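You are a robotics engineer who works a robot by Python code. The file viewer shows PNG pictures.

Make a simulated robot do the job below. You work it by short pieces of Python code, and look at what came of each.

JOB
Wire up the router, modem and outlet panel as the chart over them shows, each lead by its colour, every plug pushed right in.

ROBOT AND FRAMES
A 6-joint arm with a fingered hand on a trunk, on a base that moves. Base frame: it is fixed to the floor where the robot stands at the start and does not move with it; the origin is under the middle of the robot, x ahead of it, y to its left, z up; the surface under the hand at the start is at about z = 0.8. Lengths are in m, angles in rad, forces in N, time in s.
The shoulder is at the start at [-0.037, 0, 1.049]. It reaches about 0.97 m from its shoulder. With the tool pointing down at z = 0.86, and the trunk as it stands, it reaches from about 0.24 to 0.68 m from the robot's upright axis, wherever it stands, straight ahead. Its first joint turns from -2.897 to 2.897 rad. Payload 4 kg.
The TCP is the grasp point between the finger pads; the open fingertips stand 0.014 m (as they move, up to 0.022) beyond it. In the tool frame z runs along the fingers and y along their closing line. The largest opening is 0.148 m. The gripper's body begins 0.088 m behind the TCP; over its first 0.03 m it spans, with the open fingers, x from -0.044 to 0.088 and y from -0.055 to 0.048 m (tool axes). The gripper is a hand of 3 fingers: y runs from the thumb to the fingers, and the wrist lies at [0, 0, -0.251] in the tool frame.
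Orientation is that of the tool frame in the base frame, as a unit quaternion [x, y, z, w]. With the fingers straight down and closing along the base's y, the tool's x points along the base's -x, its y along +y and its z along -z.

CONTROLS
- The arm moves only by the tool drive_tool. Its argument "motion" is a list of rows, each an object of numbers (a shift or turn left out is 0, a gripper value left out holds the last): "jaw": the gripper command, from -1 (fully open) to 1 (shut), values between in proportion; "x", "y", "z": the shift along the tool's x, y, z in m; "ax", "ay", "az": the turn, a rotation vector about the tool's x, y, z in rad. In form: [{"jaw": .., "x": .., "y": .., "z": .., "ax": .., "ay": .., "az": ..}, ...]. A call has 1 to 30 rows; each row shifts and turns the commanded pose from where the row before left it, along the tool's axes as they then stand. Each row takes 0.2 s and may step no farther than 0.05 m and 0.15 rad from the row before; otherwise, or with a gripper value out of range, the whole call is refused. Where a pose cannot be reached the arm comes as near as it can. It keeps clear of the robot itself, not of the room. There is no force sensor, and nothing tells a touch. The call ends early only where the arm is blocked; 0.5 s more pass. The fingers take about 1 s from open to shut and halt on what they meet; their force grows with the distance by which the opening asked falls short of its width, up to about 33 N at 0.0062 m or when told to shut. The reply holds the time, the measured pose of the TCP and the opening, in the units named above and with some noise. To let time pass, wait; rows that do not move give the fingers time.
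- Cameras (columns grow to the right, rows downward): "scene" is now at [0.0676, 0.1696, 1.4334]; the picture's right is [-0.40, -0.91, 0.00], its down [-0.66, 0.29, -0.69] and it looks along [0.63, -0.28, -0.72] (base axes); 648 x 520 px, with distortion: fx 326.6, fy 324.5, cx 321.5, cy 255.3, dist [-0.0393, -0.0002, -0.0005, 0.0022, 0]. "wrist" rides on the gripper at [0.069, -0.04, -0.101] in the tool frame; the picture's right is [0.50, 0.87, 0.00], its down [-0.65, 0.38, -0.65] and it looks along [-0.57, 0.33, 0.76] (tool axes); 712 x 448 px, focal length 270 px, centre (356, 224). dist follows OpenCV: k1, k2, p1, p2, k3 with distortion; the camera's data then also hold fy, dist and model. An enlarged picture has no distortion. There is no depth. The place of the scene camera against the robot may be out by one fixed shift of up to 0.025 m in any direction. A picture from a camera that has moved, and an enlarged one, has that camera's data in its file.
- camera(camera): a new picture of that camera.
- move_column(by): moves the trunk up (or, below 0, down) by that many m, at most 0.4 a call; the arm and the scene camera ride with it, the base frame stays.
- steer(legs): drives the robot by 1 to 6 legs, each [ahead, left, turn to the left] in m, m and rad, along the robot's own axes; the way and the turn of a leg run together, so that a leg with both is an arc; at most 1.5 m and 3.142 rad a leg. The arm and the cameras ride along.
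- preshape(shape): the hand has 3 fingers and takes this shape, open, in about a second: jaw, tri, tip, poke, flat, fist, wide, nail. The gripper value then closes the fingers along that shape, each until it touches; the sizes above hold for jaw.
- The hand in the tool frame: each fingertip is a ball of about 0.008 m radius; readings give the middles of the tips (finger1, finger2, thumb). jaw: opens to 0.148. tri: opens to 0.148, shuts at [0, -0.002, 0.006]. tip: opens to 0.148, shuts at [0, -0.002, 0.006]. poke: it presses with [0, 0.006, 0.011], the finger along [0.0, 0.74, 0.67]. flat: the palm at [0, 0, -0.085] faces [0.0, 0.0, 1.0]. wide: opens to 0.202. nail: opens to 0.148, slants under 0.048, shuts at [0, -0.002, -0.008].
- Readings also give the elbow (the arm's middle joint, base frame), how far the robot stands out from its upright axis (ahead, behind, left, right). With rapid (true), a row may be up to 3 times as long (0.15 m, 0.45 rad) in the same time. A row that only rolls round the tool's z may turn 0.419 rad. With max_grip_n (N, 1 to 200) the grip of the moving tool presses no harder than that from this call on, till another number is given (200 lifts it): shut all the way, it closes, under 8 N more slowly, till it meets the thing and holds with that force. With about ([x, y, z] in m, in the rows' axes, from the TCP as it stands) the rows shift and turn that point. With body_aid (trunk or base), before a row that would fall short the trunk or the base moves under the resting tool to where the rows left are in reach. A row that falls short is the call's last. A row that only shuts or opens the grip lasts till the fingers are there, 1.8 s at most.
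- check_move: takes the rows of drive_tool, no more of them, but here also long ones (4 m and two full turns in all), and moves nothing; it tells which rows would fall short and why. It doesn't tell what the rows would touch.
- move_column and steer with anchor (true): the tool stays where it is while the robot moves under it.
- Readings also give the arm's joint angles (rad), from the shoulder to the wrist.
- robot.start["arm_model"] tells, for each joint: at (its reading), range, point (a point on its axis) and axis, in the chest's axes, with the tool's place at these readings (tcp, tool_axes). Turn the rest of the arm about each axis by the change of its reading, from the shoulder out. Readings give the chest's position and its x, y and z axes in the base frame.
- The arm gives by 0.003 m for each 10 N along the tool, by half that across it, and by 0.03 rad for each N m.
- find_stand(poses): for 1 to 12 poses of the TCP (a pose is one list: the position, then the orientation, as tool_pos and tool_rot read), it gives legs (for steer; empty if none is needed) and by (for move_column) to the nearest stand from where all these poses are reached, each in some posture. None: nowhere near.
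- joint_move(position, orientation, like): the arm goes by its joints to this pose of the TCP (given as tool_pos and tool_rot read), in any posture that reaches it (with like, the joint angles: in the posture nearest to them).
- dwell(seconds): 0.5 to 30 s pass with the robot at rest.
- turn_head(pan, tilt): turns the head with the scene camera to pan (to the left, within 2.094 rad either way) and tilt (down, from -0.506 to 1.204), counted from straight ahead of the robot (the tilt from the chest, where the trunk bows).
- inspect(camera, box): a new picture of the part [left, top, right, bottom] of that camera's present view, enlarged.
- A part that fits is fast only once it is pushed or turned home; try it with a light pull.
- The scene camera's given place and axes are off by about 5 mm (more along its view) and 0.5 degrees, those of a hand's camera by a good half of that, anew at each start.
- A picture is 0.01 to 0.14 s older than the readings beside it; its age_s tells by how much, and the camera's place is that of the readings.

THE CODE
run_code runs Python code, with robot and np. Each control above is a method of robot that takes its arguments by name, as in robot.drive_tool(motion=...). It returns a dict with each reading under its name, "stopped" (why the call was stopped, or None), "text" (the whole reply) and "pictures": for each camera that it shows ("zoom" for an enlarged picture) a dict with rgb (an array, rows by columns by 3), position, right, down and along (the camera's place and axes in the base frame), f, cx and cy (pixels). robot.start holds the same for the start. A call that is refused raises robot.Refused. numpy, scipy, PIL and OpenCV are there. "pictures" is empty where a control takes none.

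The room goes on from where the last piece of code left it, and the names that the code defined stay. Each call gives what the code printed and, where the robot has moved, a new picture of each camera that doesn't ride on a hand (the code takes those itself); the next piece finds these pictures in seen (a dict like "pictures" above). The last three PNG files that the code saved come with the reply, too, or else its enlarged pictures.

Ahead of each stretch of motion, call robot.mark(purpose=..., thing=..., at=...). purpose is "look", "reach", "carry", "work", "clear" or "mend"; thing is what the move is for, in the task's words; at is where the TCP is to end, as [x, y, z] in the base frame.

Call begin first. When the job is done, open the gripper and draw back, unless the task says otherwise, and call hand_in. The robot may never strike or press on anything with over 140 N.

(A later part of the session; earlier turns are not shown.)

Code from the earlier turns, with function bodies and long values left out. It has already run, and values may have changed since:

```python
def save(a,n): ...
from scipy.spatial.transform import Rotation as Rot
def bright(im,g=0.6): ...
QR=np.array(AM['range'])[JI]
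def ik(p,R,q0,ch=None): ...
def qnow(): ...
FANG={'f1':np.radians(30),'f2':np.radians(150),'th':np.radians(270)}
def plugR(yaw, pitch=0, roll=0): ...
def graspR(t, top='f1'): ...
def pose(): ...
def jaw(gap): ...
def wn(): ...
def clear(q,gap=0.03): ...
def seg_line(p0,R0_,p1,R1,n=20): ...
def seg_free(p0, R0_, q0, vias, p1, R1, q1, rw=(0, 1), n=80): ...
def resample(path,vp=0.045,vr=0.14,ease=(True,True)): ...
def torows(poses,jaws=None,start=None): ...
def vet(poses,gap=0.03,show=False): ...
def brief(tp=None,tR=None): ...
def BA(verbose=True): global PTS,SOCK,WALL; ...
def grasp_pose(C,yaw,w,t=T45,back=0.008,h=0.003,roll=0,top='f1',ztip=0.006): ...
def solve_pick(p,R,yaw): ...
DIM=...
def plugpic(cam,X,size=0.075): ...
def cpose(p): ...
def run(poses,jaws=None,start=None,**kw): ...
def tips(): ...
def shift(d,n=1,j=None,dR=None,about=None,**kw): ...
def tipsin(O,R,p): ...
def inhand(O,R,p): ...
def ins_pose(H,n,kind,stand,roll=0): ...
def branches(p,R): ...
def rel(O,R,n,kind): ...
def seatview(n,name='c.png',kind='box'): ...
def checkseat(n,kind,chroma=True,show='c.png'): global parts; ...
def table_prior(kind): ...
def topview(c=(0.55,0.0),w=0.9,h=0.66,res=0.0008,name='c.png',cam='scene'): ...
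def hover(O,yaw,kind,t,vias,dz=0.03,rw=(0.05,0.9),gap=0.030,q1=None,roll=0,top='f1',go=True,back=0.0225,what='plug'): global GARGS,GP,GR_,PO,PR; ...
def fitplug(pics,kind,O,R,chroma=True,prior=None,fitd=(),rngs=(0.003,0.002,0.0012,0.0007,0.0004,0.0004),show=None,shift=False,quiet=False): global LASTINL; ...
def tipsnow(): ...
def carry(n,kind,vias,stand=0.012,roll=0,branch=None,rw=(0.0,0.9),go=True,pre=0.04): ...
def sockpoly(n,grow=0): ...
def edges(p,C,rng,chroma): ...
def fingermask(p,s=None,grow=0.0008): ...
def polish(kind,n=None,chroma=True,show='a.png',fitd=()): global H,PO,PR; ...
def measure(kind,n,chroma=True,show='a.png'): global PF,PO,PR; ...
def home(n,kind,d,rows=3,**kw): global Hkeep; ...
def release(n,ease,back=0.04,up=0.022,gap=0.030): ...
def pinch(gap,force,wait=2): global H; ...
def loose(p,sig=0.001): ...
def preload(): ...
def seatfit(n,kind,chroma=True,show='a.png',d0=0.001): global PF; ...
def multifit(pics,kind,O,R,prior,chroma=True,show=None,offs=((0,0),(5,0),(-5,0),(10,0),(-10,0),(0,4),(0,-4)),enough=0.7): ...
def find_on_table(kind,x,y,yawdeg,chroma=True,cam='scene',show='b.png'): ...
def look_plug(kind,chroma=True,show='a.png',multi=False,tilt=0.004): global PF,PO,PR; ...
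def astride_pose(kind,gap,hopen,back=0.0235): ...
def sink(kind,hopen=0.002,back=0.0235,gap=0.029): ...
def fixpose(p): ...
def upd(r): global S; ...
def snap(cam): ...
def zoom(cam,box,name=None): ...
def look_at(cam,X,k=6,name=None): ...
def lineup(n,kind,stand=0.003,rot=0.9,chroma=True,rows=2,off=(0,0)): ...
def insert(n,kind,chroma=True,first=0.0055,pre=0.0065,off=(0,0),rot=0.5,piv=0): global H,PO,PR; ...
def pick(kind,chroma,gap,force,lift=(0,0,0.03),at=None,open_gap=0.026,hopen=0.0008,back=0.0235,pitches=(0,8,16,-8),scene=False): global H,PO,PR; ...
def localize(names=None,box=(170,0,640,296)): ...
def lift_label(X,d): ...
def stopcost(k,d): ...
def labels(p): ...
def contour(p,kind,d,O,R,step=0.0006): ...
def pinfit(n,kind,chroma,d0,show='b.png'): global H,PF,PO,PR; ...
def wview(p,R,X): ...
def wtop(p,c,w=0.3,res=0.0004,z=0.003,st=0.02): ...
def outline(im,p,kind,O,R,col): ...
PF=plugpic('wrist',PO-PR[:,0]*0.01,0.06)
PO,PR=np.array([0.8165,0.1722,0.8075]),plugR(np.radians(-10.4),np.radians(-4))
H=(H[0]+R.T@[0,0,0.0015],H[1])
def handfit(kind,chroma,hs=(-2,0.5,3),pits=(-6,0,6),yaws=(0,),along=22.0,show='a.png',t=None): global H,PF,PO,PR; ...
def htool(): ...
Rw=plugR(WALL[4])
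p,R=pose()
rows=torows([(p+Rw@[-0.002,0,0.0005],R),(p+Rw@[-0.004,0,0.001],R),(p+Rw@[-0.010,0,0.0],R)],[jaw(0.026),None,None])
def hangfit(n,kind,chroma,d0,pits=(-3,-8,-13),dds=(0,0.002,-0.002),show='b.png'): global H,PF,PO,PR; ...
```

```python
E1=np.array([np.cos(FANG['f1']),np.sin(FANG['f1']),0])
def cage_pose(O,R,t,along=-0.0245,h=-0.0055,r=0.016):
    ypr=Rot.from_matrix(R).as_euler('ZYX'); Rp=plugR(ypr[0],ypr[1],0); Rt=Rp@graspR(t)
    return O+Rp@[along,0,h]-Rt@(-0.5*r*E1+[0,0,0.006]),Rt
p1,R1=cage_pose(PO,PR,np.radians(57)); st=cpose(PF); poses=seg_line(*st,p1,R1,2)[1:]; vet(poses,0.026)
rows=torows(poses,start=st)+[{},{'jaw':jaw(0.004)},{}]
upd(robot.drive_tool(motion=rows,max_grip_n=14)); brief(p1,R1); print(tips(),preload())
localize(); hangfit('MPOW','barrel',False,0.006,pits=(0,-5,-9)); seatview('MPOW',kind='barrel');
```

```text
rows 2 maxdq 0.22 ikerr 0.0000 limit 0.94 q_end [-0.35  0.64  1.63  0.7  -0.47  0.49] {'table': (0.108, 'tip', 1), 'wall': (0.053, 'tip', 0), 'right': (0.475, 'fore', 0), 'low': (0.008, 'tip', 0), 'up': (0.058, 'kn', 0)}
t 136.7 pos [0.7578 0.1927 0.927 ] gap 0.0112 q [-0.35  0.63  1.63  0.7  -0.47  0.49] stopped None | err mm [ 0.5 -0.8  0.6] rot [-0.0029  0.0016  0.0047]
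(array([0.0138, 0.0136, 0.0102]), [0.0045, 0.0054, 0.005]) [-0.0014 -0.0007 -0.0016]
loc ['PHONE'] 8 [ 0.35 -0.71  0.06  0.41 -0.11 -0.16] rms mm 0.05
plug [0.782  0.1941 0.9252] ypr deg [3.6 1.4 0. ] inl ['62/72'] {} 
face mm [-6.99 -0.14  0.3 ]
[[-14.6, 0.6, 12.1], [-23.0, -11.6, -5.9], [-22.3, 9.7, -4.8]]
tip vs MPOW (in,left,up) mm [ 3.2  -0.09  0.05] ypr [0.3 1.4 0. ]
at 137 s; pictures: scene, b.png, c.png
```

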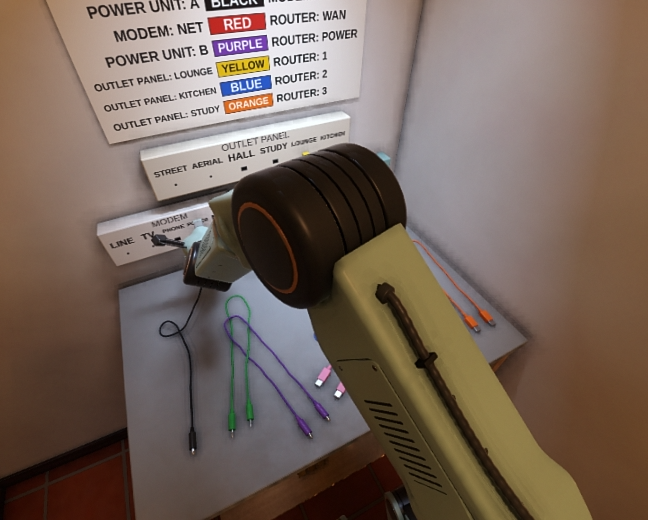

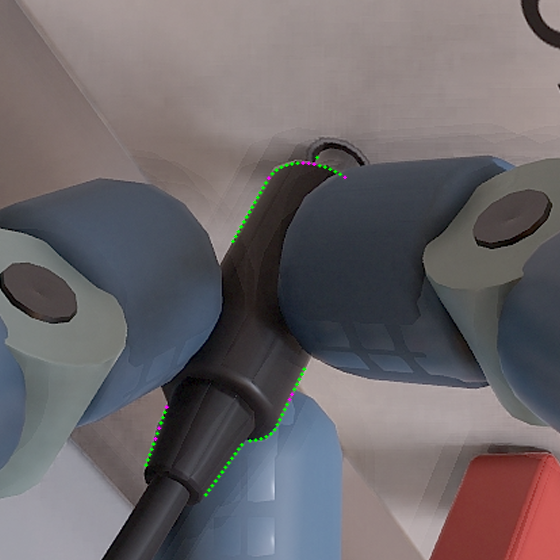

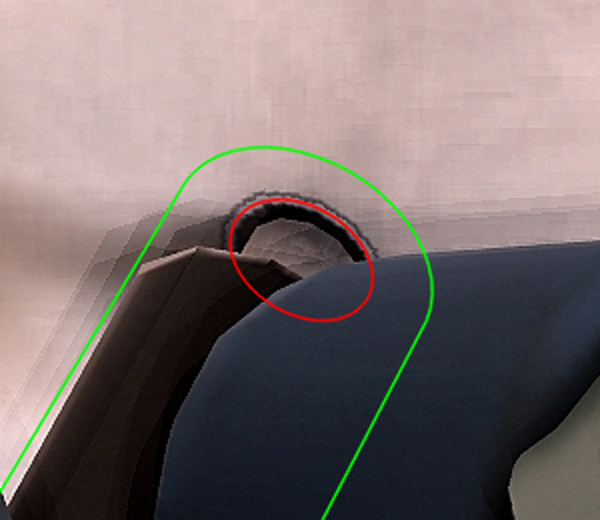

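```python
robot.mark(purpose='work',thing='black lead, plug into MODEM POWER',at=(pose()[0]+wn()*0.007).tolist())
upd(robot.drive_tool(motion=shift(Rw@[0.008,0,0],2))); brief(); print(tips(),preload()); localize(); hangfit('MPOW','barrel',False,0.003,pits=(0,3,-3)); seatview('MPOW',kind='barrel');
```

```text
t 137.3 pos [0.7592 0.1926 0.9274] gap 0.0116 q [-0.35  0.64  1.61  0.71 -0.46  0.48] stopped None
(array([0.013 , 0.0148, 0.011 ]), [0.0042, 0.0055, 0.0053]) [ 0.0055 -0.0006 -0.0014]
loc ['PHONE'] 9 [-0.47 -1.46  0.04  0.58 -0.06 -0.33] rms mm 0.05
plug [0.7836 0.1944 0.9252] ypr deg [ 2.8  2.  -0. ] inl ['58/72'] {} 
face mm [-5.33  0.    0.32]
[[-14.3, 0.5, 11.9], [-22.4, -12.0, -7.3], [-21.7, 9.7, -5.8]]
tip vs MPOW (in,left,up) mm [ 4.86 -0.09 -0.03] ypr [-0.5  2.  -0. ]
at 137 s; pictures: scene, b.png, c.png
```

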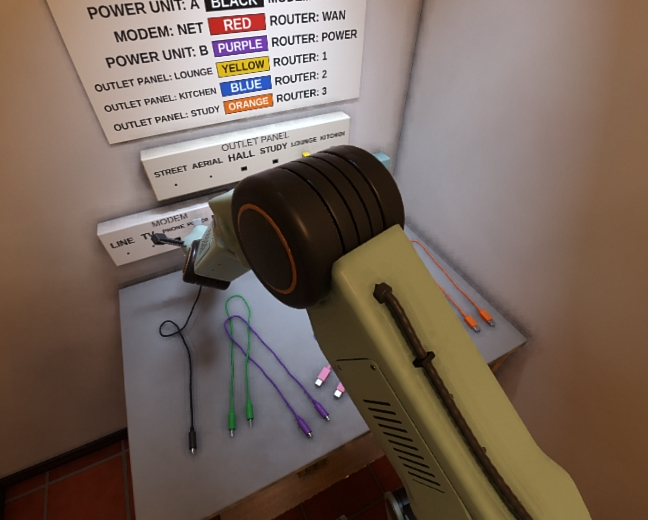

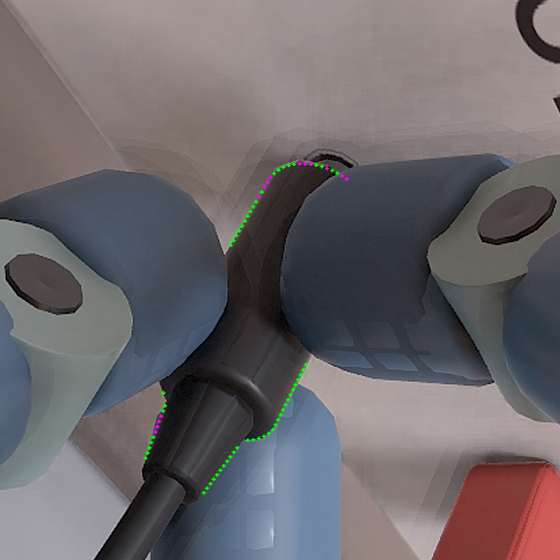

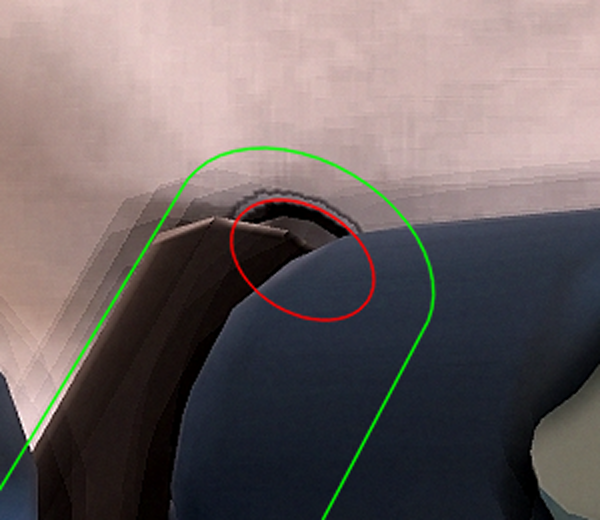

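```python
upd(robot.drive_tool(motion=shift(Rw@[0.004,0,-0.0003],1))); brief(); print(tips(),preload()); localize(); hangfit('MPOW','barrel',False,0.003,pits=(0,3,-3)); seatview('MPOW',kind='barrel');
```

```text
t 137.9 pos [0.7639 0.1944 0.9284] gap 0.0117 q [-0.34  0.65  1.6   0.72 -0.45  0.46] stopped None
(array([0.013 , 0.0148, 0.011 ]), [0.0042, 0.0055, 0.0053]) [ 0.0047 -0.002  -0.0028]
loc ['PHONE', 'A'] 9 [ 0.49 -1.41  1.12  0.65 -0.19 -0.27] rms mm 0.04
plug [0.7883 0.1945 0.925 ] ypr deg [ 4.   0.9 -0. ] inl ['51/74'] {} 
face mm [-0.66 -0.09  0.11]
[[-14.5, 0.7, 12.5], [-23.2, -11.6, -6.7], [-22.0, 10.1, -5.2]]
tip vs MPOW (in,left,up) mm [ 9.54  0.03 -0.05] ypr [ 0.6  0.9 -0. ]
at 138 s; pictures: scene, b.png, c.png
```

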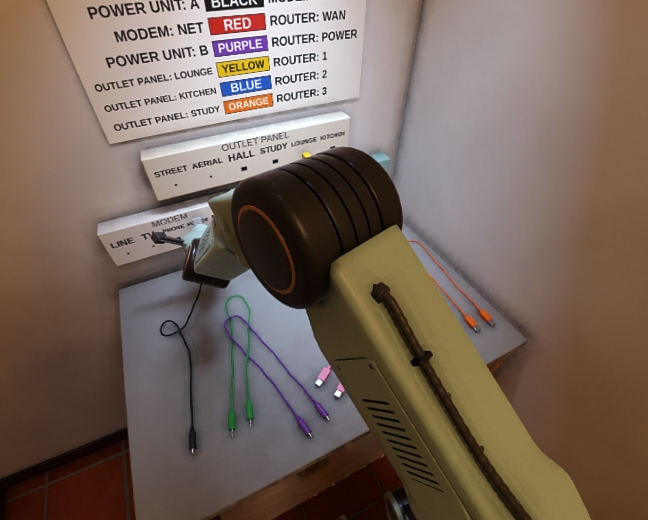

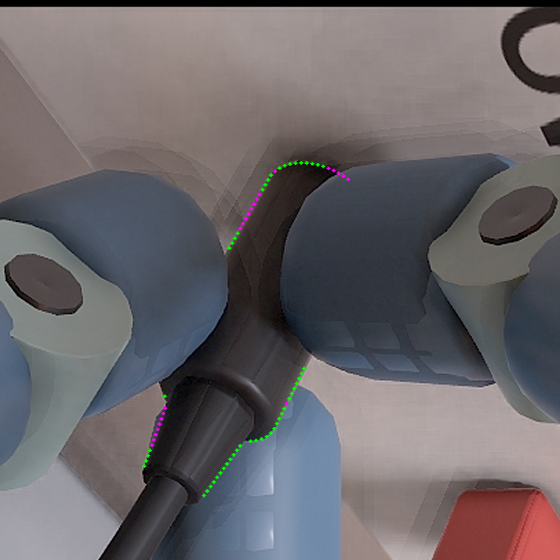

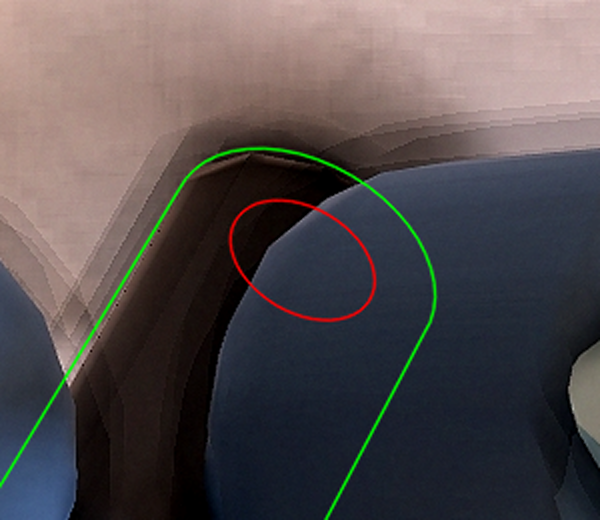

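```python
upd(robot.drive_tool(motion=shift(Rw@[0.003,0,0],1))); brief(); print(tips(),preload()); localize(); hangfit('MPOW','barrel',False,0.0005,pits=(0,2,-2),dds=(0,0.001)); seatview('MPOW',kind='barrel');
```

```text
t 138.5 pos [0.7662 0.1942 0.9273] gap 0.0118 q [-0.34  0.65  1.59  0.73 -0.45  0.46] stopped None
(array([0.013 , 0.0132, 0.0109]), [0.0046, 0.0053, 0.0058]) [ 0.005  -0.0013 -0.002 ]
loc ['PHONE', 'A'] 10 [-1.11 -0.48 -0.76  0.31  0.14 -0.2 ] rms mm 0.05
plug [0.7886 0.1947 0.9249] ypr deg [ 2.4  2.2 -0. ] inl ['41/58'] {} 
face mm [-0.37  0.    0.09]
[[-13.8, -0.5, 12.5], [-22.0, -10.4, -5.9], [-20.8, 10.1, -4.8]]
tip vs MPOW (in,left,up) mm [ 9.82 -0.17 -0.29] ypr [-1.   2.2 -0. ]
at 139 s; pictures: scene, b.png, c.png
```

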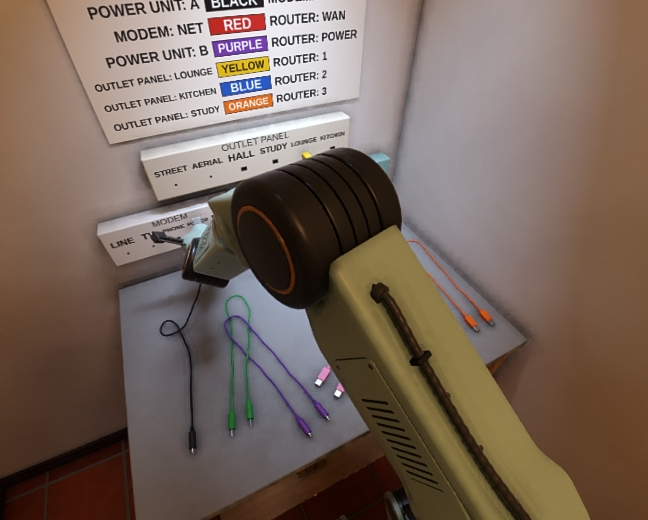

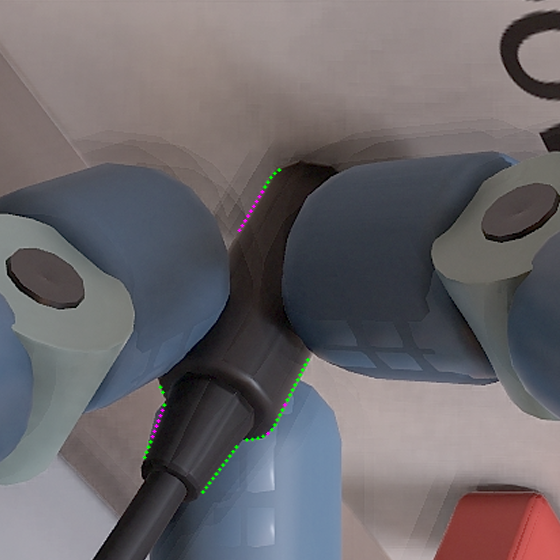

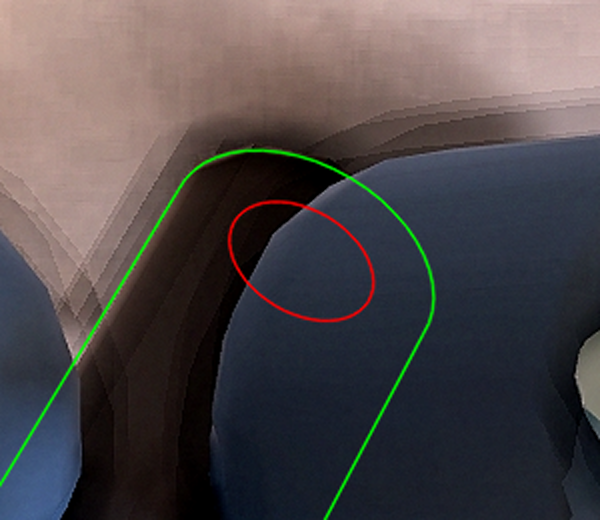

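```python
release('MPOW',0.007,gap=0.026); localize(); hangfit('MPOW','barrel',False,0.0005,pits=(0,2,-2),dds=(0,0.001)); checkseat('MPOW','barrel',False); save(bright(look_at('wrist',SOCK['MPOW']-wn()*0.012,6)['rgb']),'a.png')
```

```text
t 140.7 pos [0.7248 0.1898 0.9481] gap 0.0268 q [-0.36  0.53  1.76  0.7  -0.5   0.5 ] stopped None
(array([0.0208, 0.0206, 0.021 ]), [0.0057, 0.0064, 0.0057])
loc ['PHONE', 'AERIAL'] 11 [ 0.28 -0.35  1.59  0.62  0.02 -0.06] rms mm 0.05
plug [0.7886 0.1946 0.9249] ypr deg [ 2.7  0.1 -0. ] inl ['113/130'] {} 
face mm [-0.37 -0.07  0.09]
[[-49.1, -1.2, 39.6], [-63.4, -18.7, 11.7], [-63.9, 17.0, 11.6]]
tip vs MPOW (in,left,up) mm [ 9.83 -0.17  0.07] ypr [-0.6  0.1 -0. ]
loc ['PHONE', 'AERIAL'] 11 [ 0.27 -0.35  1.64  0.83  0.2   0.04] rms mm 0.05
plug [0.7886 0.1946 0.925 ] ypr deg [ 2.9 -0.2  0. ] inl ['107/120'] {} 
SEAT MPOW front face (in,left,up) mm [-0.33 -0.02  0.12]
at 141 s; pictures: scene, b.png, c.png, a.png
```

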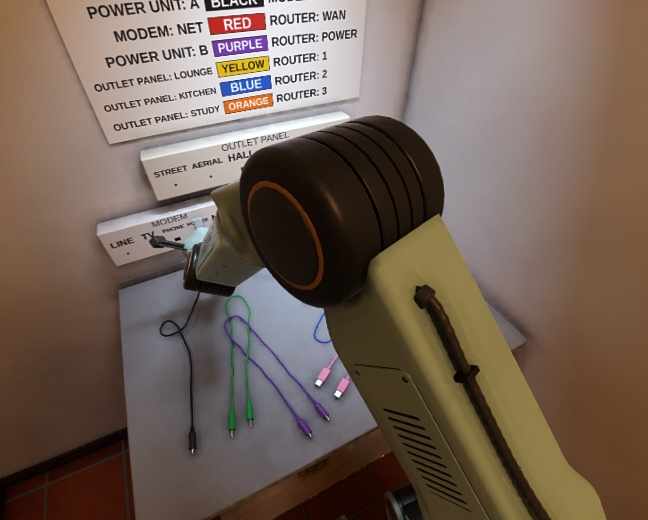

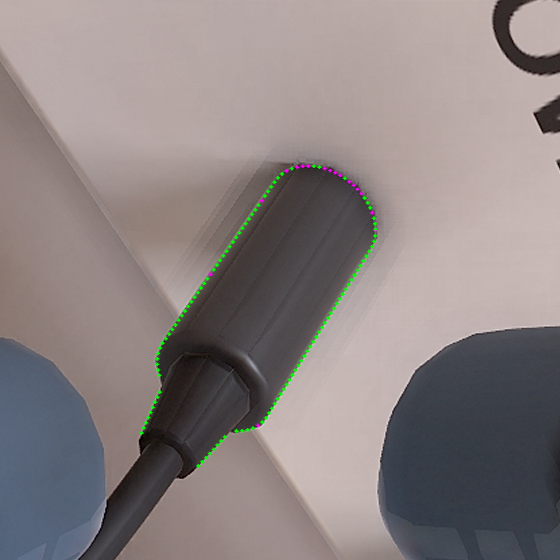

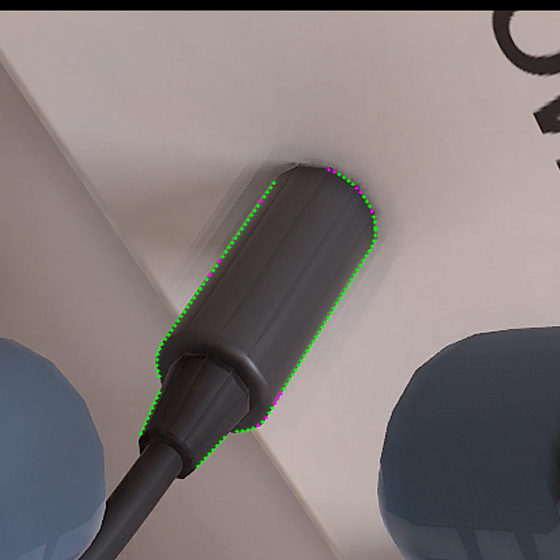

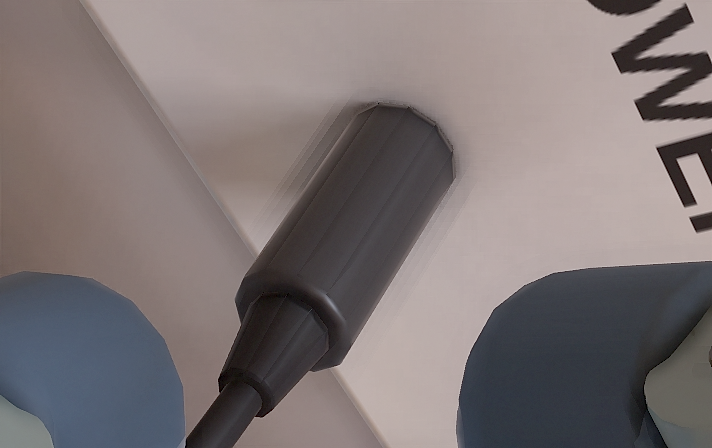

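```python
topview((0.45,0.22),0.44,0.44,0.0005,'c.png')
OB,yB=find_on_table('barrel',0.358,0.305,158,False,show='a.png')
OG1,yG1=find_on_table('jack',0.360,0.233,170,True,show='b.png')
OG2,yG2=find_on_table('jack',0.374,0.196,174,True,show=None)
```

```text
plug [0.3554 0.304  0.8052] ypr deg [174.1  -0.   -0. ] inl ['144/175'] {} 
plug [0.361  0.2332 0.8052] ypr deg [168.2  -0.    0. ] inl ['148/182'] {} 
plug [0.3658 0.1979 0.8052] ypr deg [171.4  -0.    0. ] inl ['137/175'] {}
at 141 s; pictures: c.png, a.png, b.png
```

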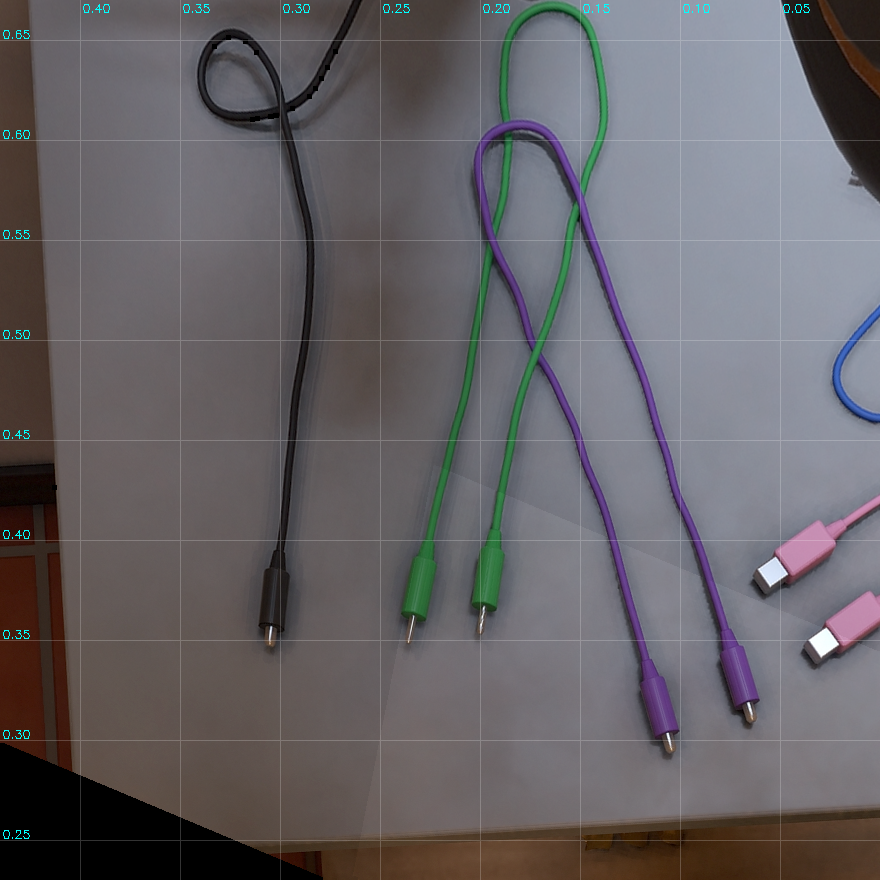

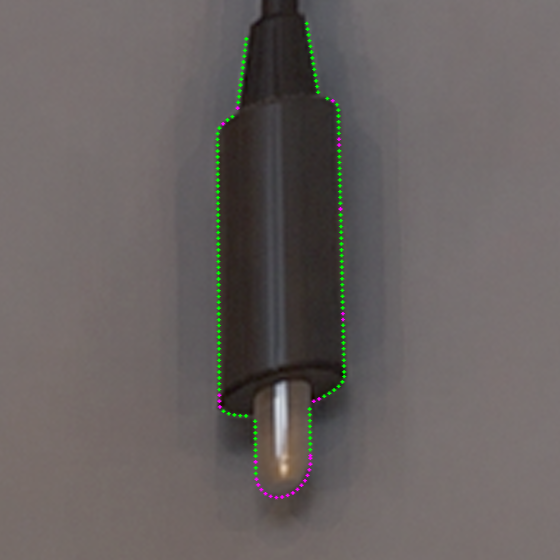

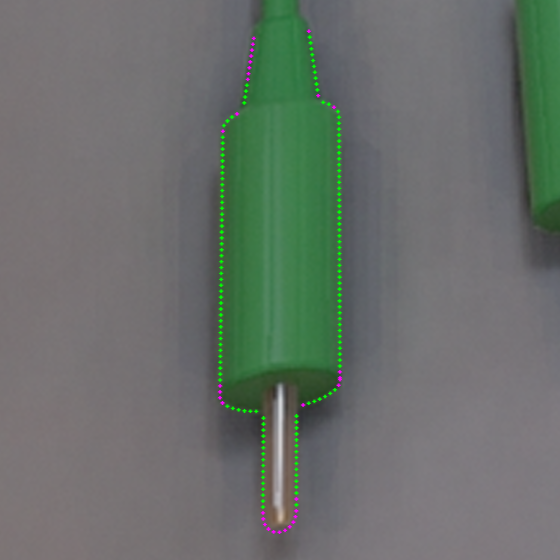

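```python
THING='black lead'
yB=yB%(2*np.pi); yG1%=2*np.pi; yG2%=2*np.pi
for t in (52,56,60):
    GP,GR_=grasp_pose(OB,yB,0.0124,t=np.radians(t),back=0.023); q1,e=solve_pick(GP,GR_,yB); print(t,np.round(q1,2),e,{k:(round(v[0],3),v[1]) for k,v in clear(q1,0.026).items()})
print(QR)
poses=hover(OB,yB,'barrel',57,[np.array([0.62,0.24,1.0]),np.array([0.46,0.29,0.94])],dz=0.011,gap=0.026,back=0.023,go=False)
```

```text
52 [-0.46  0.93  1.26  0.38  1.6  -1.65] 4.1289528702236314e-08 {'table': (np.float64(-0.0), 'tip'), 'wall': (np.float64(0.189), 'wrist'), 'right': (np.float64(0.549), 'fore'), 'low': (np.float64(0.144), 'wrist'), 'up': (np.float64(0.157), 'wrist')}
56 [-0.45  0.98  1.19  0.4   1.68 -1.65] 6.841014407220537e-08 {'table': (np.float64(-0.0), 'tip'), 'wall': (np.float64(0.178), 'wrist'), 'right': (np.float64(0.548), 'fore'), 'low': (np.float64(0.133), 'wrist'), 'up': (np.float64(0.151), 'wrist')}
60 [-0.44  1.03  1.13  0.42  1.75 -1.65] 1.301192701366077e-07 {'table': (np.float64(-0.0), 'tip'), 'wall': (np.float64(0.168), 'wrist'), 'right': (np.float64(0.548), 'fore'), 'low': (np.float64(0.123), 'wrist'), 'up': (np.float64(0.148), 'wrist')}
[[-2.8623  2.8623]
 [-1.4661  2.0595]
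 [ 0.0349  2.5656]
 [-2.8623  2.8623]
 [-2.0071  2.0071]
 [-3.002   3.002 ]]
rows 27 maxdq 0.17 ikerr 0.0000 limit 0.30 q_end [-0.45  0.97  1.19  0.41  1.71 -1.65] {'table': (0.01, 'tip', 26), 'wall': (0.095, 'tip', 0), 'right': (0.444, 'fore', 9), 'low': (0.05, 'tip', 0), 'up': (0.077, 'tip', 0)}
at 141 s; pictures: none, as the robot has not moved
```

```python
poses=hover(OB,yB,'barrel',57,[np.array([0.62,0.24,1.0]),np.array([0.46,0.29,0.94])],dz=0.011,gap=0.026,back=0.023,what='second plug')
look_plug('barrel',False,multi=True)
save(bright(snap('wrist')['rgb']),'b.png')
```

```text
rows 27 maxdq 0.17 ikerr 0.0000 limit 0.30 q_end [-0.45  0.97  1.19  0.41  1.71 -1.65] {'table': (0.01, 'tip', 26), 'wall': (0.095, 'tip', 0), 'right': (0.444, 'fore', 9), 'low': (0.05, 'tip', 0), 'up': (0.077, 'tip', 0)}
t 146.5 pos [0.3791 0.3014 0.8273] gap 0.0267 q [-0.45  0.98  1.18  0.41  1.7  -1.65] stopped None | err mm [ 0.3 -0.2 -2. ] rot [ 0.0023 -0.0019 -0.0011]
reading-cam base [ 0.7 -0.7 -1.4] tool [-1.  -1.4  0.1] rot [ 2.5 -1.7 -1. ]
plug [0.3526 0.3047 0.8052] ypr deg [174.1   0.   -0. ] inl ['98/129'] {} 
[[-9.8, -0.3, 37.8], [-26.3, -17.8, 11.1], [-27.1, 17.9, 11.2]]
at 146 s; pictures: scene, a.png, b.png
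```

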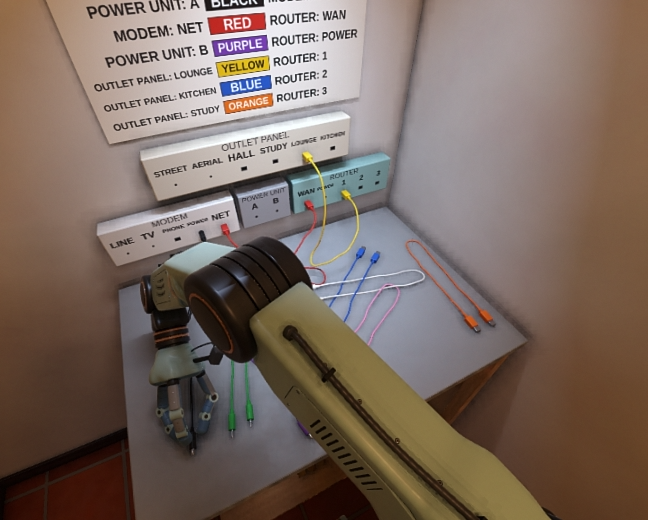

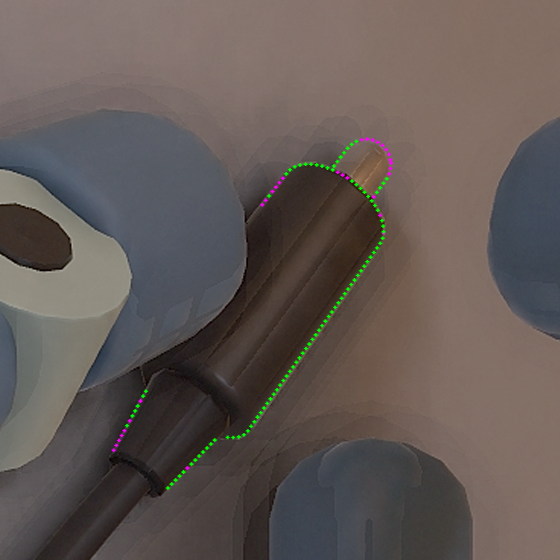

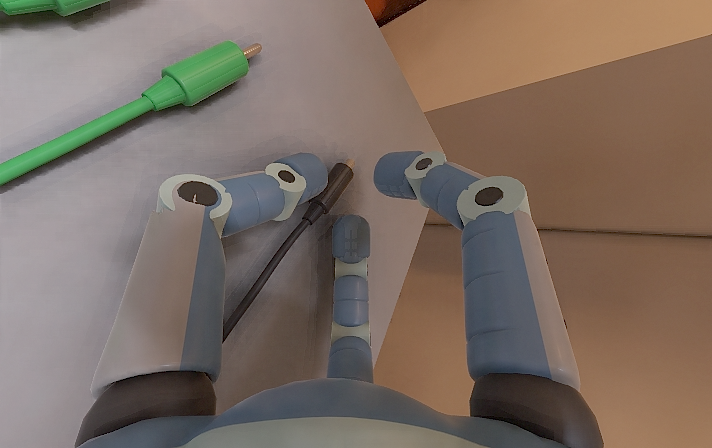

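```python
DIM['jack'].update(L=0.0274,b0=0.00445,b1=0.00308)
pg=plugpic('wrist',OG1-plugR(yG1)[:,0]*0.01,0.085)
Og,Rg_=multifit([pg],'jack',OG1,plugR(yG1),table_prior('jack'),True,None)
Og,Rg_,dj=fitplug([pg],'jack',Og,Rg_,prior=table_prior('jack'),chroma=True,fitd=('L','W','l','w'),rngs=(0.001,0.0008,0.0008,0.0006,0.0005,0.0004),show='a.png')
print(Og-OG1, PO-OB)
```

```text
plug [0.3582 0.2335 0.8052] ypr deg [168.5   0.    0. ] inl ['71/190'] {} 
plug [0.3584 0.2335 0.8052] ypr deg [168.5   0.   -0. ] inl ['148/191'] {'L': 27.52, 'W': 12.86, 'l': 13.95, 'w': 3.36} 
[-0.0026  0.0003 -0.    ] [-0.0027  0.0007 -0.    ]
at 146 s; pictures: a.png
```

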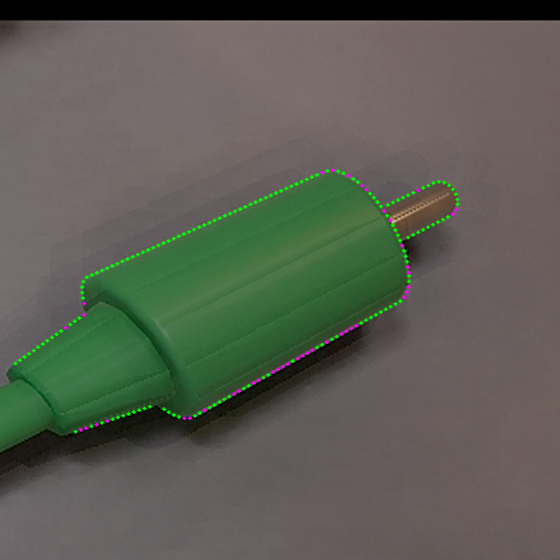

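```python
DIM['jack'].update(W=0.0129,L=0.0275); DIM['barrel'].update(W=0.0128,L=0.0275)
look_plug('barrel',False)
def lightpick(kind,back=0.0235,hopen=-0.0012,force=4,gap=0.008):
    global H
    p1,R1=astride_pose(kind,0.026,hopen,back); st=cpose(PF); pl=plugR(WALL[4])@preload()
    rows=torows([(p1+[0,0,0.005],R1),(p1,R1)],start=(st[0]+pl*0.7,st[1]))+[{},{'jaw':jaw(gap)},{}]
    upd(robot.drive_tool(motion=rows,max_grip_n=force)); brief(p1,R1); print(tips())
lightpick('barrel'); handfit('barrel',False,hs=(3,),pits=(0,-3),along=23.5); print(htool())
```

```text
plug [0.3529 0.3045 0.8053] ypr deg [174.1   0.    0. ] inl ['96/129'] {} 
[[-9.5, -0.6, 37.7], [-26.0, -18.1, 11.1], [-26.8, 17.6, 11.1]]
t 147.9 pos [0.378  0.3005 0.8174] gap 0.0154 q [-0.45  0.99  1.18  0.4   1.69 -1.65] stopped None | err mm [ 1.5 -1.5  1.6] rot [-0.0016  0.     -0.0018]
(array([0.0119, 0.0151, 0.0132]), [0.0045, 0.0046, 0.0048])
plug [0.3535 0.3053 0.8053] ypr deg [173.7   1.2   0.1] inl ['56/83'] {} 
tips in plug [[-14.7, 1.3, 18.4], [-23.8, -12.9, 3.5], [-24.4, 12.6, 2.3]] in-hand ypr [-0.4  1.1 -0. ]
[-23.41   1.27   1.6 ]
at 148 s; pictures: scene, a.png
```

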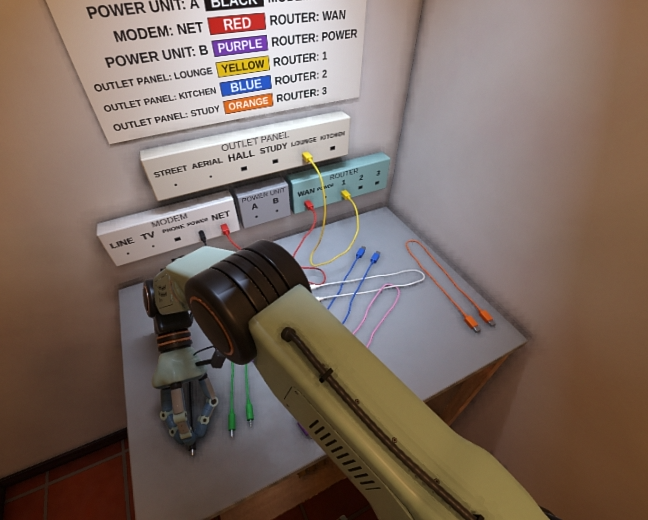

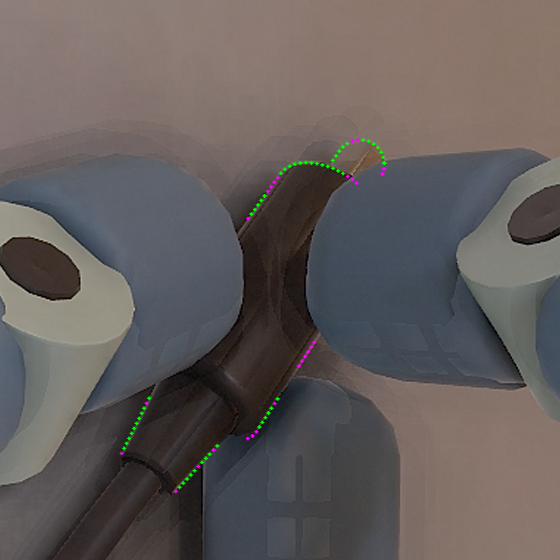

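```python
def over_anvil(Oa,Ra,shift_=0.007,clear_=0.0025,W=0.0129,via_h=0.020,thing=None,vias=None):
    Rt=Ra@H[1].T; Ot=Oa-Ra[:,0]*shift_+[0,0,W+clear_]; pt=Ot-Rt@H[0]
    cp,cR=cpose(PF); pl=plugR(WALL[4])@preload(); d=pt-cp
    if vias is None: vias=[cp+d*[0.1,0.1,0]+[0,0,via_h*0.75],cp+d*[0.5,0.5,0]+[0,0,via_h+0.002],cp+d*[0.9,0.9,0]+[0,0,via_h]]
    q1,e=ik(pt,Rt,qnow()); poses=resample(seg_free(cp,cR,qnow(),vias,pt,Rt,q1,rw=(0.1,0.9)),vp=0.03); vet(poses,0.014)
    robot.mark(purpose='carry',thing=(thing or THING)+', rest the plug to close three fingers round it',at=pt.tolist())
    run(poses,start=(cp+pl,cR)); print(tips())
over_anvil(Og,Rg_)
handfit('barrel',False,hs=(3,),pits=(0,-4,4),along=24); print(htool()); print('vs anvil',np.round((PO-Og)@Rg_*1000,1))
z=plugpic('wrist',Og-Rg_[:,0]*0.015+[0,0,0.006],0.08); im=bright(z['rgb']).copy(); outline(im,z,'jack',Og,Rg_,(255,255,0)); save(im,'b.png')
z=plugpic('scene',Og,0.1); save(bright(z['rgb']),'c.png')
```

```text
rows 5 maxdq 0.05 ikerr 0.0000 limit 0.32 q_end [-0.3   0.9   1.33  0.39  1.67 -1.73] {'table': (0.01, 'tip', 0), 'wall': (0.171, 'wrist', 4), 'right': (0.481, 'fore', 4), 'low': (0.126, 'wrist', 4), 'up': (0.138, 'wrist', 3)}
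t 149.3 pos [0.3895 0.2251 0.8311] gap 0.0124 q [-0.3   0.9   1.33  0.39  1.66 -1.74] stopped None | err mm [ 0.1 -0.8 -0.1] rot [ 0.007  -0.0044 -0.0028]
(array([0.0096, 0.0154, 0.0132]), [0.004, 0.0059, 0.0048])
plug [0.3641 0.2323 0.8187] ypr deg [167.2   1.3  -0.5] inl ['60/81'] {} 
tips in plug [[-17.8, 0.9, 17.6], [-24.2, -12.7, 2.6], [-25.7, 12.4, 3.1]] in-hand ypr [-1.4  2.3 -0.1]
[-24.49   1.15   2.41]
vs anvil [-5.8  0.1 13.5]
at 149 s; pictures: scene, a.png, b.png, c.png
```

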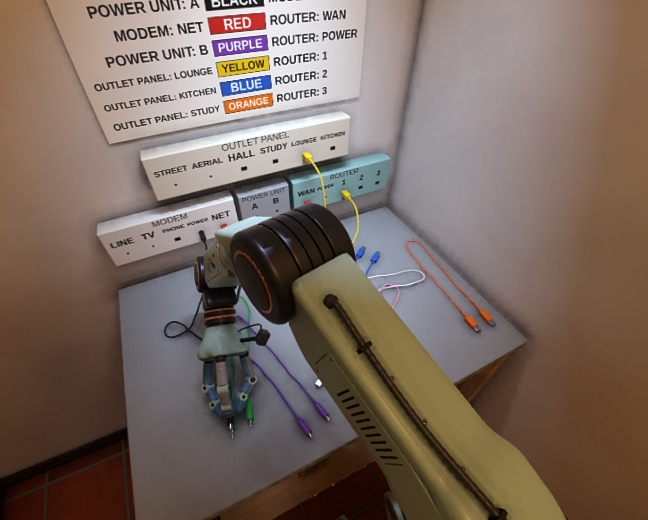

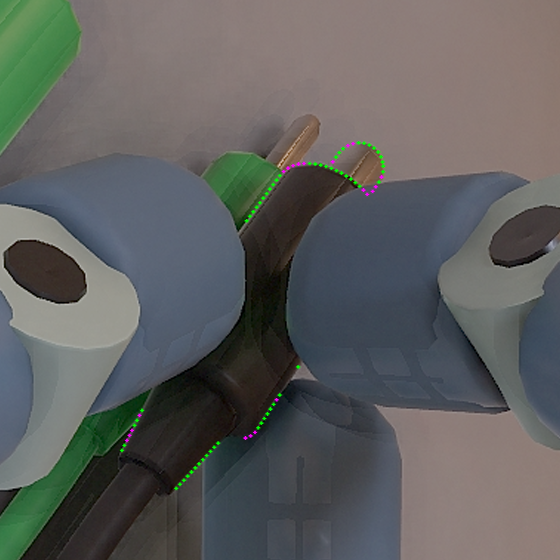

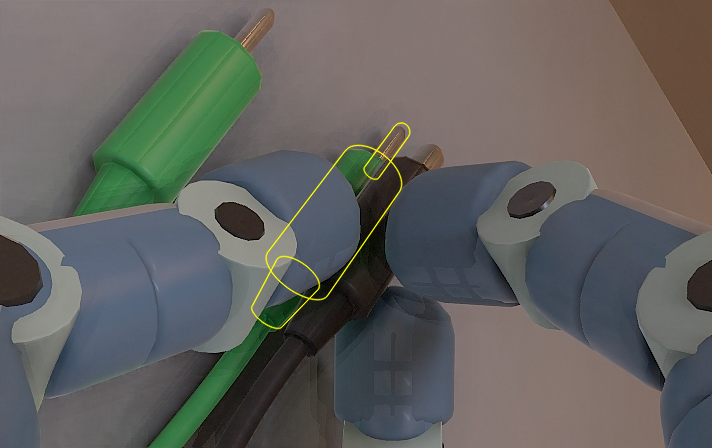

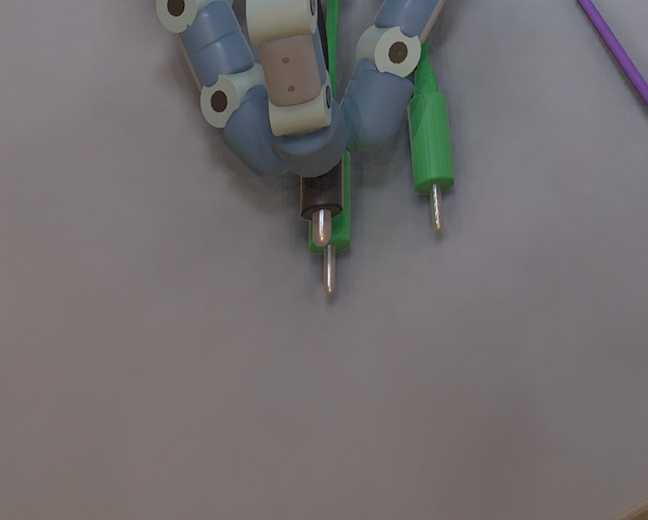

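```python
p,R=pose(); d0=Rg_@[-0.001,0.0006,0]
rows=torows([(p+d0+[0,0,-0.0018],R),(p+d0+[0,0,-0.005],R),(p+d0+[0,0,-0.0092],R)],[None,jaw(0.017),None])
upd(robot.drive_tool(motion=rows)); brief(); print(tips(),preload())
def restfit(kind,chroma,O0,R0,zc_,show='a.png'):
    global PO,PR,PF,H
    PF=plugpic('wrist',O0-R0[:,0]*0.012,0.07); best=None
    pr=lambda O,R:[((O-R[:,0]*0.014)[2]-zc_)/0.0005]
    for a,b,pit in ((0,0,0),(0,2,0),(0,-2,0),(0,0,-7),(3,0,0),(-3,0,0)):
        O,R,d=fitplug([PF],kind,O0+R0@[a*0.001,b*0.001,0],R0@plugR(0,np.radians(pit)),prior=pr,chroma=chroma,quiet=True,rngs=(0.002,0.0012,0.0007,0.0004))
        if best is None or LASTINL>best[0]: best=(LASTINL,O,R)
    PO,PR,d=fitplug([PF],kind,best[1],best[2],prior=pr,chroma=chroma,show=show,rngs=(0.0007,0.0005,0.0004)); H=inhand(PO,PR,PF); print(tipsin(PO,PR,PF).tolist())
restfit('barrel',False,PO+d0-[0,0,0.0007],PR,Og[2]+0.0127)
z=plugpic('scene',Og,0.1); save(bright(z['rgb']),'c.png')
```

```text
t 150.3 pos [0.3902 0.2231 0.8236] gap 0.016 q [-0.3   0.92  1.32  0.38  1.66 -1.74] stopped None
(array([0.0124, 0.0168, 0.0148]), [0.004, 0.006, 0.0055]) [-0.0007  0.0005 -0.0009]
plug [0.3643 0.2284 0.8179] ypr deg [172.3   2.1  -0.3] inl ['73/104'] {} 
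[[-17.3, 1.7, 14.1], [-26.2, -13.8, -3.7], [-25.2, 14.2, -4.0]]
at 151 s; pictures: scene, a.png, c.png
```

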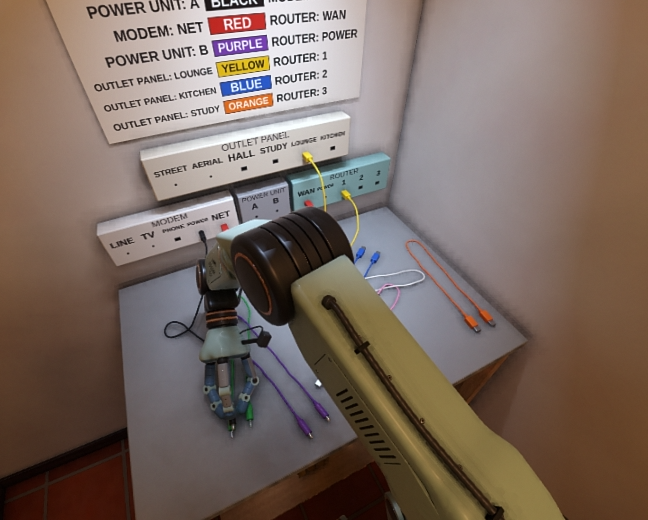

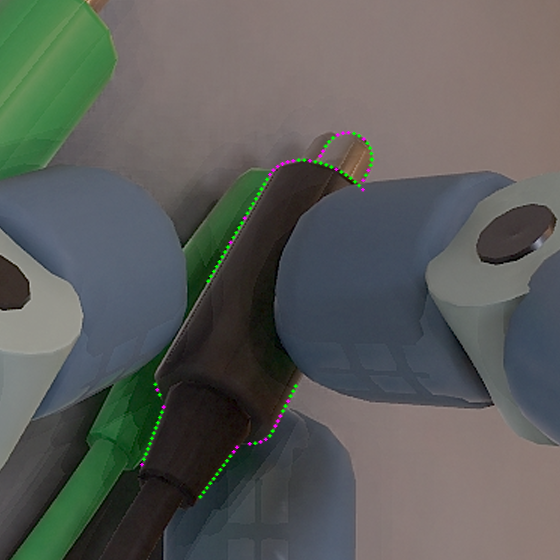

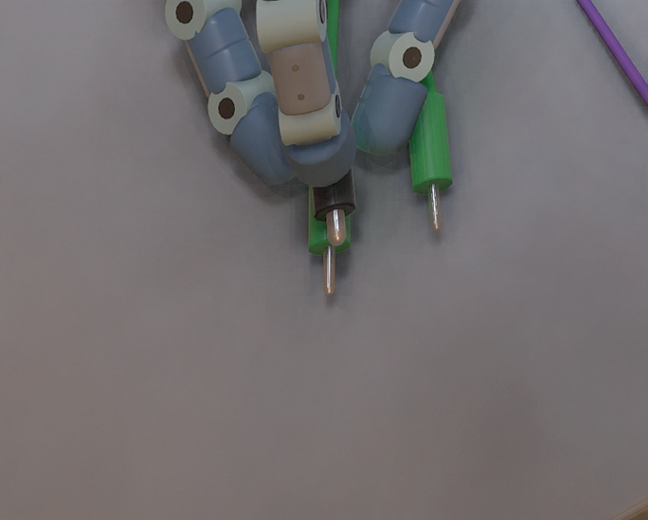

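```python
p,R=pose()
rows=torows([(p+[0,0,-0.0028]+Rg_[:,0]*0.0005,R)])+[{'jaw':jaw(0.004)}]
upd(robot.drive_tool(motion=rows,max_grip_n=14)); brief(); print(tips(),preload())
handfit('barrel',False,hs=(-5.5,-3),pits=(0,6),along=24); print(htool())
z=plugpic('scene',Og,0.1); save(bright(z['rgb']),'c.png')
```

```text
t 151.8 pos [0.3885 0.2234 0.8218] gap 0.0107 q [-0.3   0.92  1.33  0.39  1.65 -1.74] stopped None
(array([0.0147, 0.0117, 0.0113]), [0.0061, 0.0064, 0.0048]) [ 0.0011  0.0005 -0.0017]
plug [0.3666 0.2262 0.8183] ypr deg [175.6   2.2   0. ] inl ['23/96'] {} 
tips in plug [[-9.8, -0.1, 12.0], [-20.4, -10.3, -4.7], [-19.9, 10.4, -5.1]] in-hand ypr [6.9 3.1 0.6]
[-20.66   0.65  -6.65]
at 152 s; pictures: scene, a.png, c.png
```

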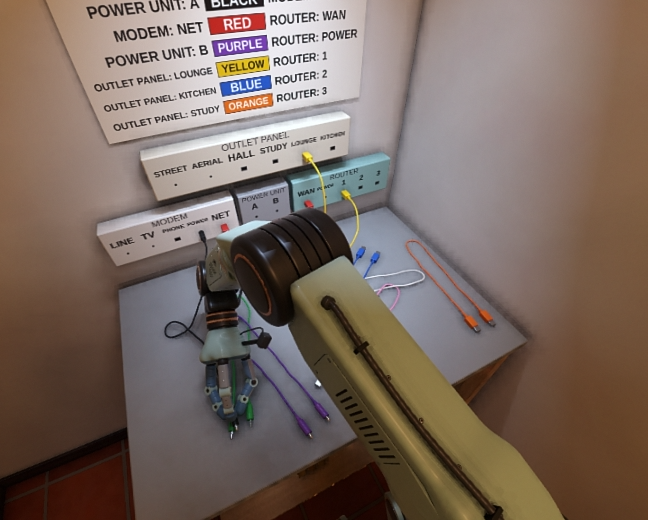

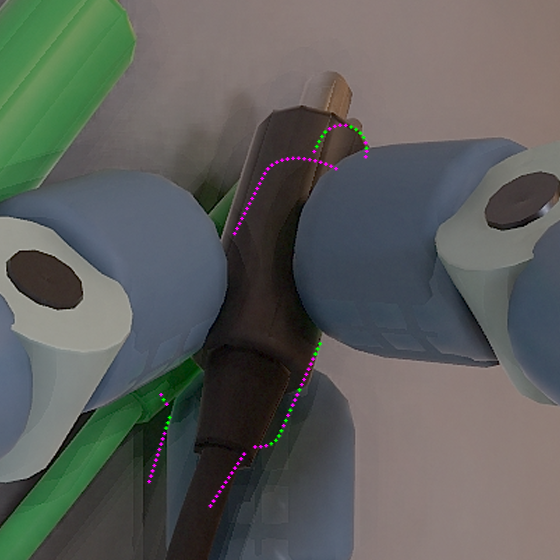

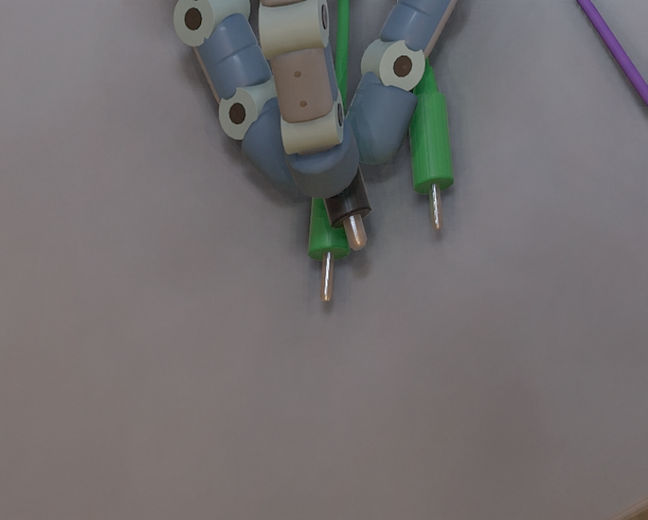

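```python
handfit('barrel',False,hs=(-5,),pits=(0,7,14),yaws=(12,20),along=25); print(htool())
```

```text
plug [0.3605 0.2246 0.8161] ypr deg [179.9   8.1  -1.3] inl ['60/103'] {} 
tips in plug [[-17.3, -1.3, 12.3], [-26.8, -10.3, -5.8], [-24.8, 10.3, -5.4]] in-hand ypr [11.3  9.  -0.7]
[-26.05   0.74  -7.35]
at 152 s; pictures: a.png
```

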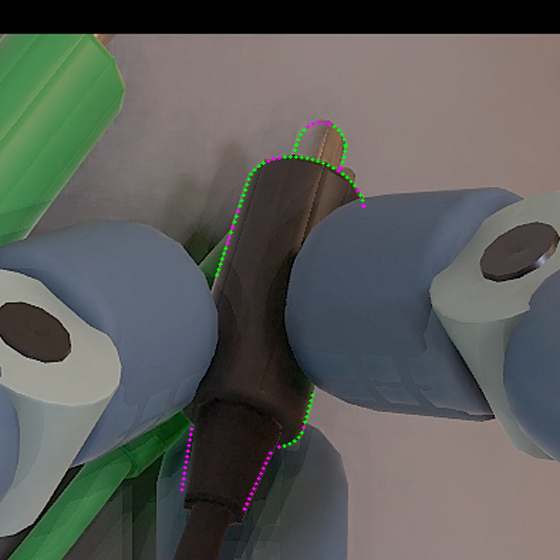

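```python
p,R=pose()
ip,iR=ins_pose(H,'A','barrel',0.012); print([np.round(b,2) for b in branches(ip,iR)], qnow())
poses=carry('A','barrel',[p+[0.004,0,0.04],np.array([0.50,0.17,0.98]),np.array([0.64,0.09,0.99])],stand=0.012,branch=-1,rw=(0.08,0.88),go=False)
```

```text
[array([-0.16,  0.57,  1.8 , -2.67,  0.6 , -2.36]), array([-0.16,  0.57,  1.8 ,  0.47, -0.6 ,  0.78])] [-0.3    0.92   1.326  0.386  1.653 -1.744]
rows 29 maxdq 0.12 ikerr 0.0000 limit 0.35 q_end [-0.16  0.57  1.8   0.47 -0.6   0.78] {'table': (0.02, 'tip', 0), 'wall': (0.077, 'tip', 28), 'right': (0.399, 'fore', 18), 'low': (0.032, 'tip', 28), 'up': (0.085, 'kn', 28)}
at 152 s; pictures: none, as the robot has not moved
```

```python
poses=carry('A','barrel',[p+[0.004,0,0.04],np.array([0.50,0.17,0.98]),np.array([0.64,0.09,0.99])],stand=0.012,branch=-1,rw=(0.08,0.88))
localize(); handfit('barrel',False,hs=(-5.5,),pits=(8,16,24),yaws=(4,12),along=25); print(htool()); rel(PO,PR,'A','barrel')
save(bright(snap('wrist')['rgb']),'b.png')
```

```text
rows 29 maxdq 0.12 ikerr 0.0000 limit 0.35 q_end [-0.16  0.57  1.8   0.47 -0.6   0.78] {'table': (0.02, 'tip', 0), 'wall': (0.077, 'tip', 28), 'right': (0.399, 'fore', 18), 'low': (0.032, 'tip', 28), 'up': (0.085, 'kn', 28)}
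t 158.3 pos [0.7467 0.0518 0.9245] gap 0.0091 q [-0.16  0.58  1.79  0.49 -0.6   0.77] stopped None | err mm [ 0.4 -0.2 -1.8] rot [-0.001   0.0039 -0.0091]
reading-cam base [-0.1 -1.4  0. ] tool [-0.6  1.3  0. ] rot [-0.1 -1.  -2.2]
(array([0.0136, 0.0108, 0.0119]), [0.0056, 0.0051, 0.0063])
loc ['A'] 9 [ 0.22 -0.63  1.24 -0.07 -0.32 -0.06] rms mm 0.03
plug [0.7749 0.0504 0.9195] ypr deg [-4.5 12.4  1.7] inl ['60/77'] {} 
tips in plug [[-20.3, -1.3, 12.2], [-25.0, -10.1, -5.4], [-23.0, 10.4, -6.5]] in-hand ypr [ 3.3 20.9 -0.3]
[-24.14  -0.06  -7.92]
tip vs A (in,left,up) mm [-12.59  -3.75  -7.51] ypr [-7.9 12.4  1.7]
at 158 s; pictures: scene, a.png, b.png
```

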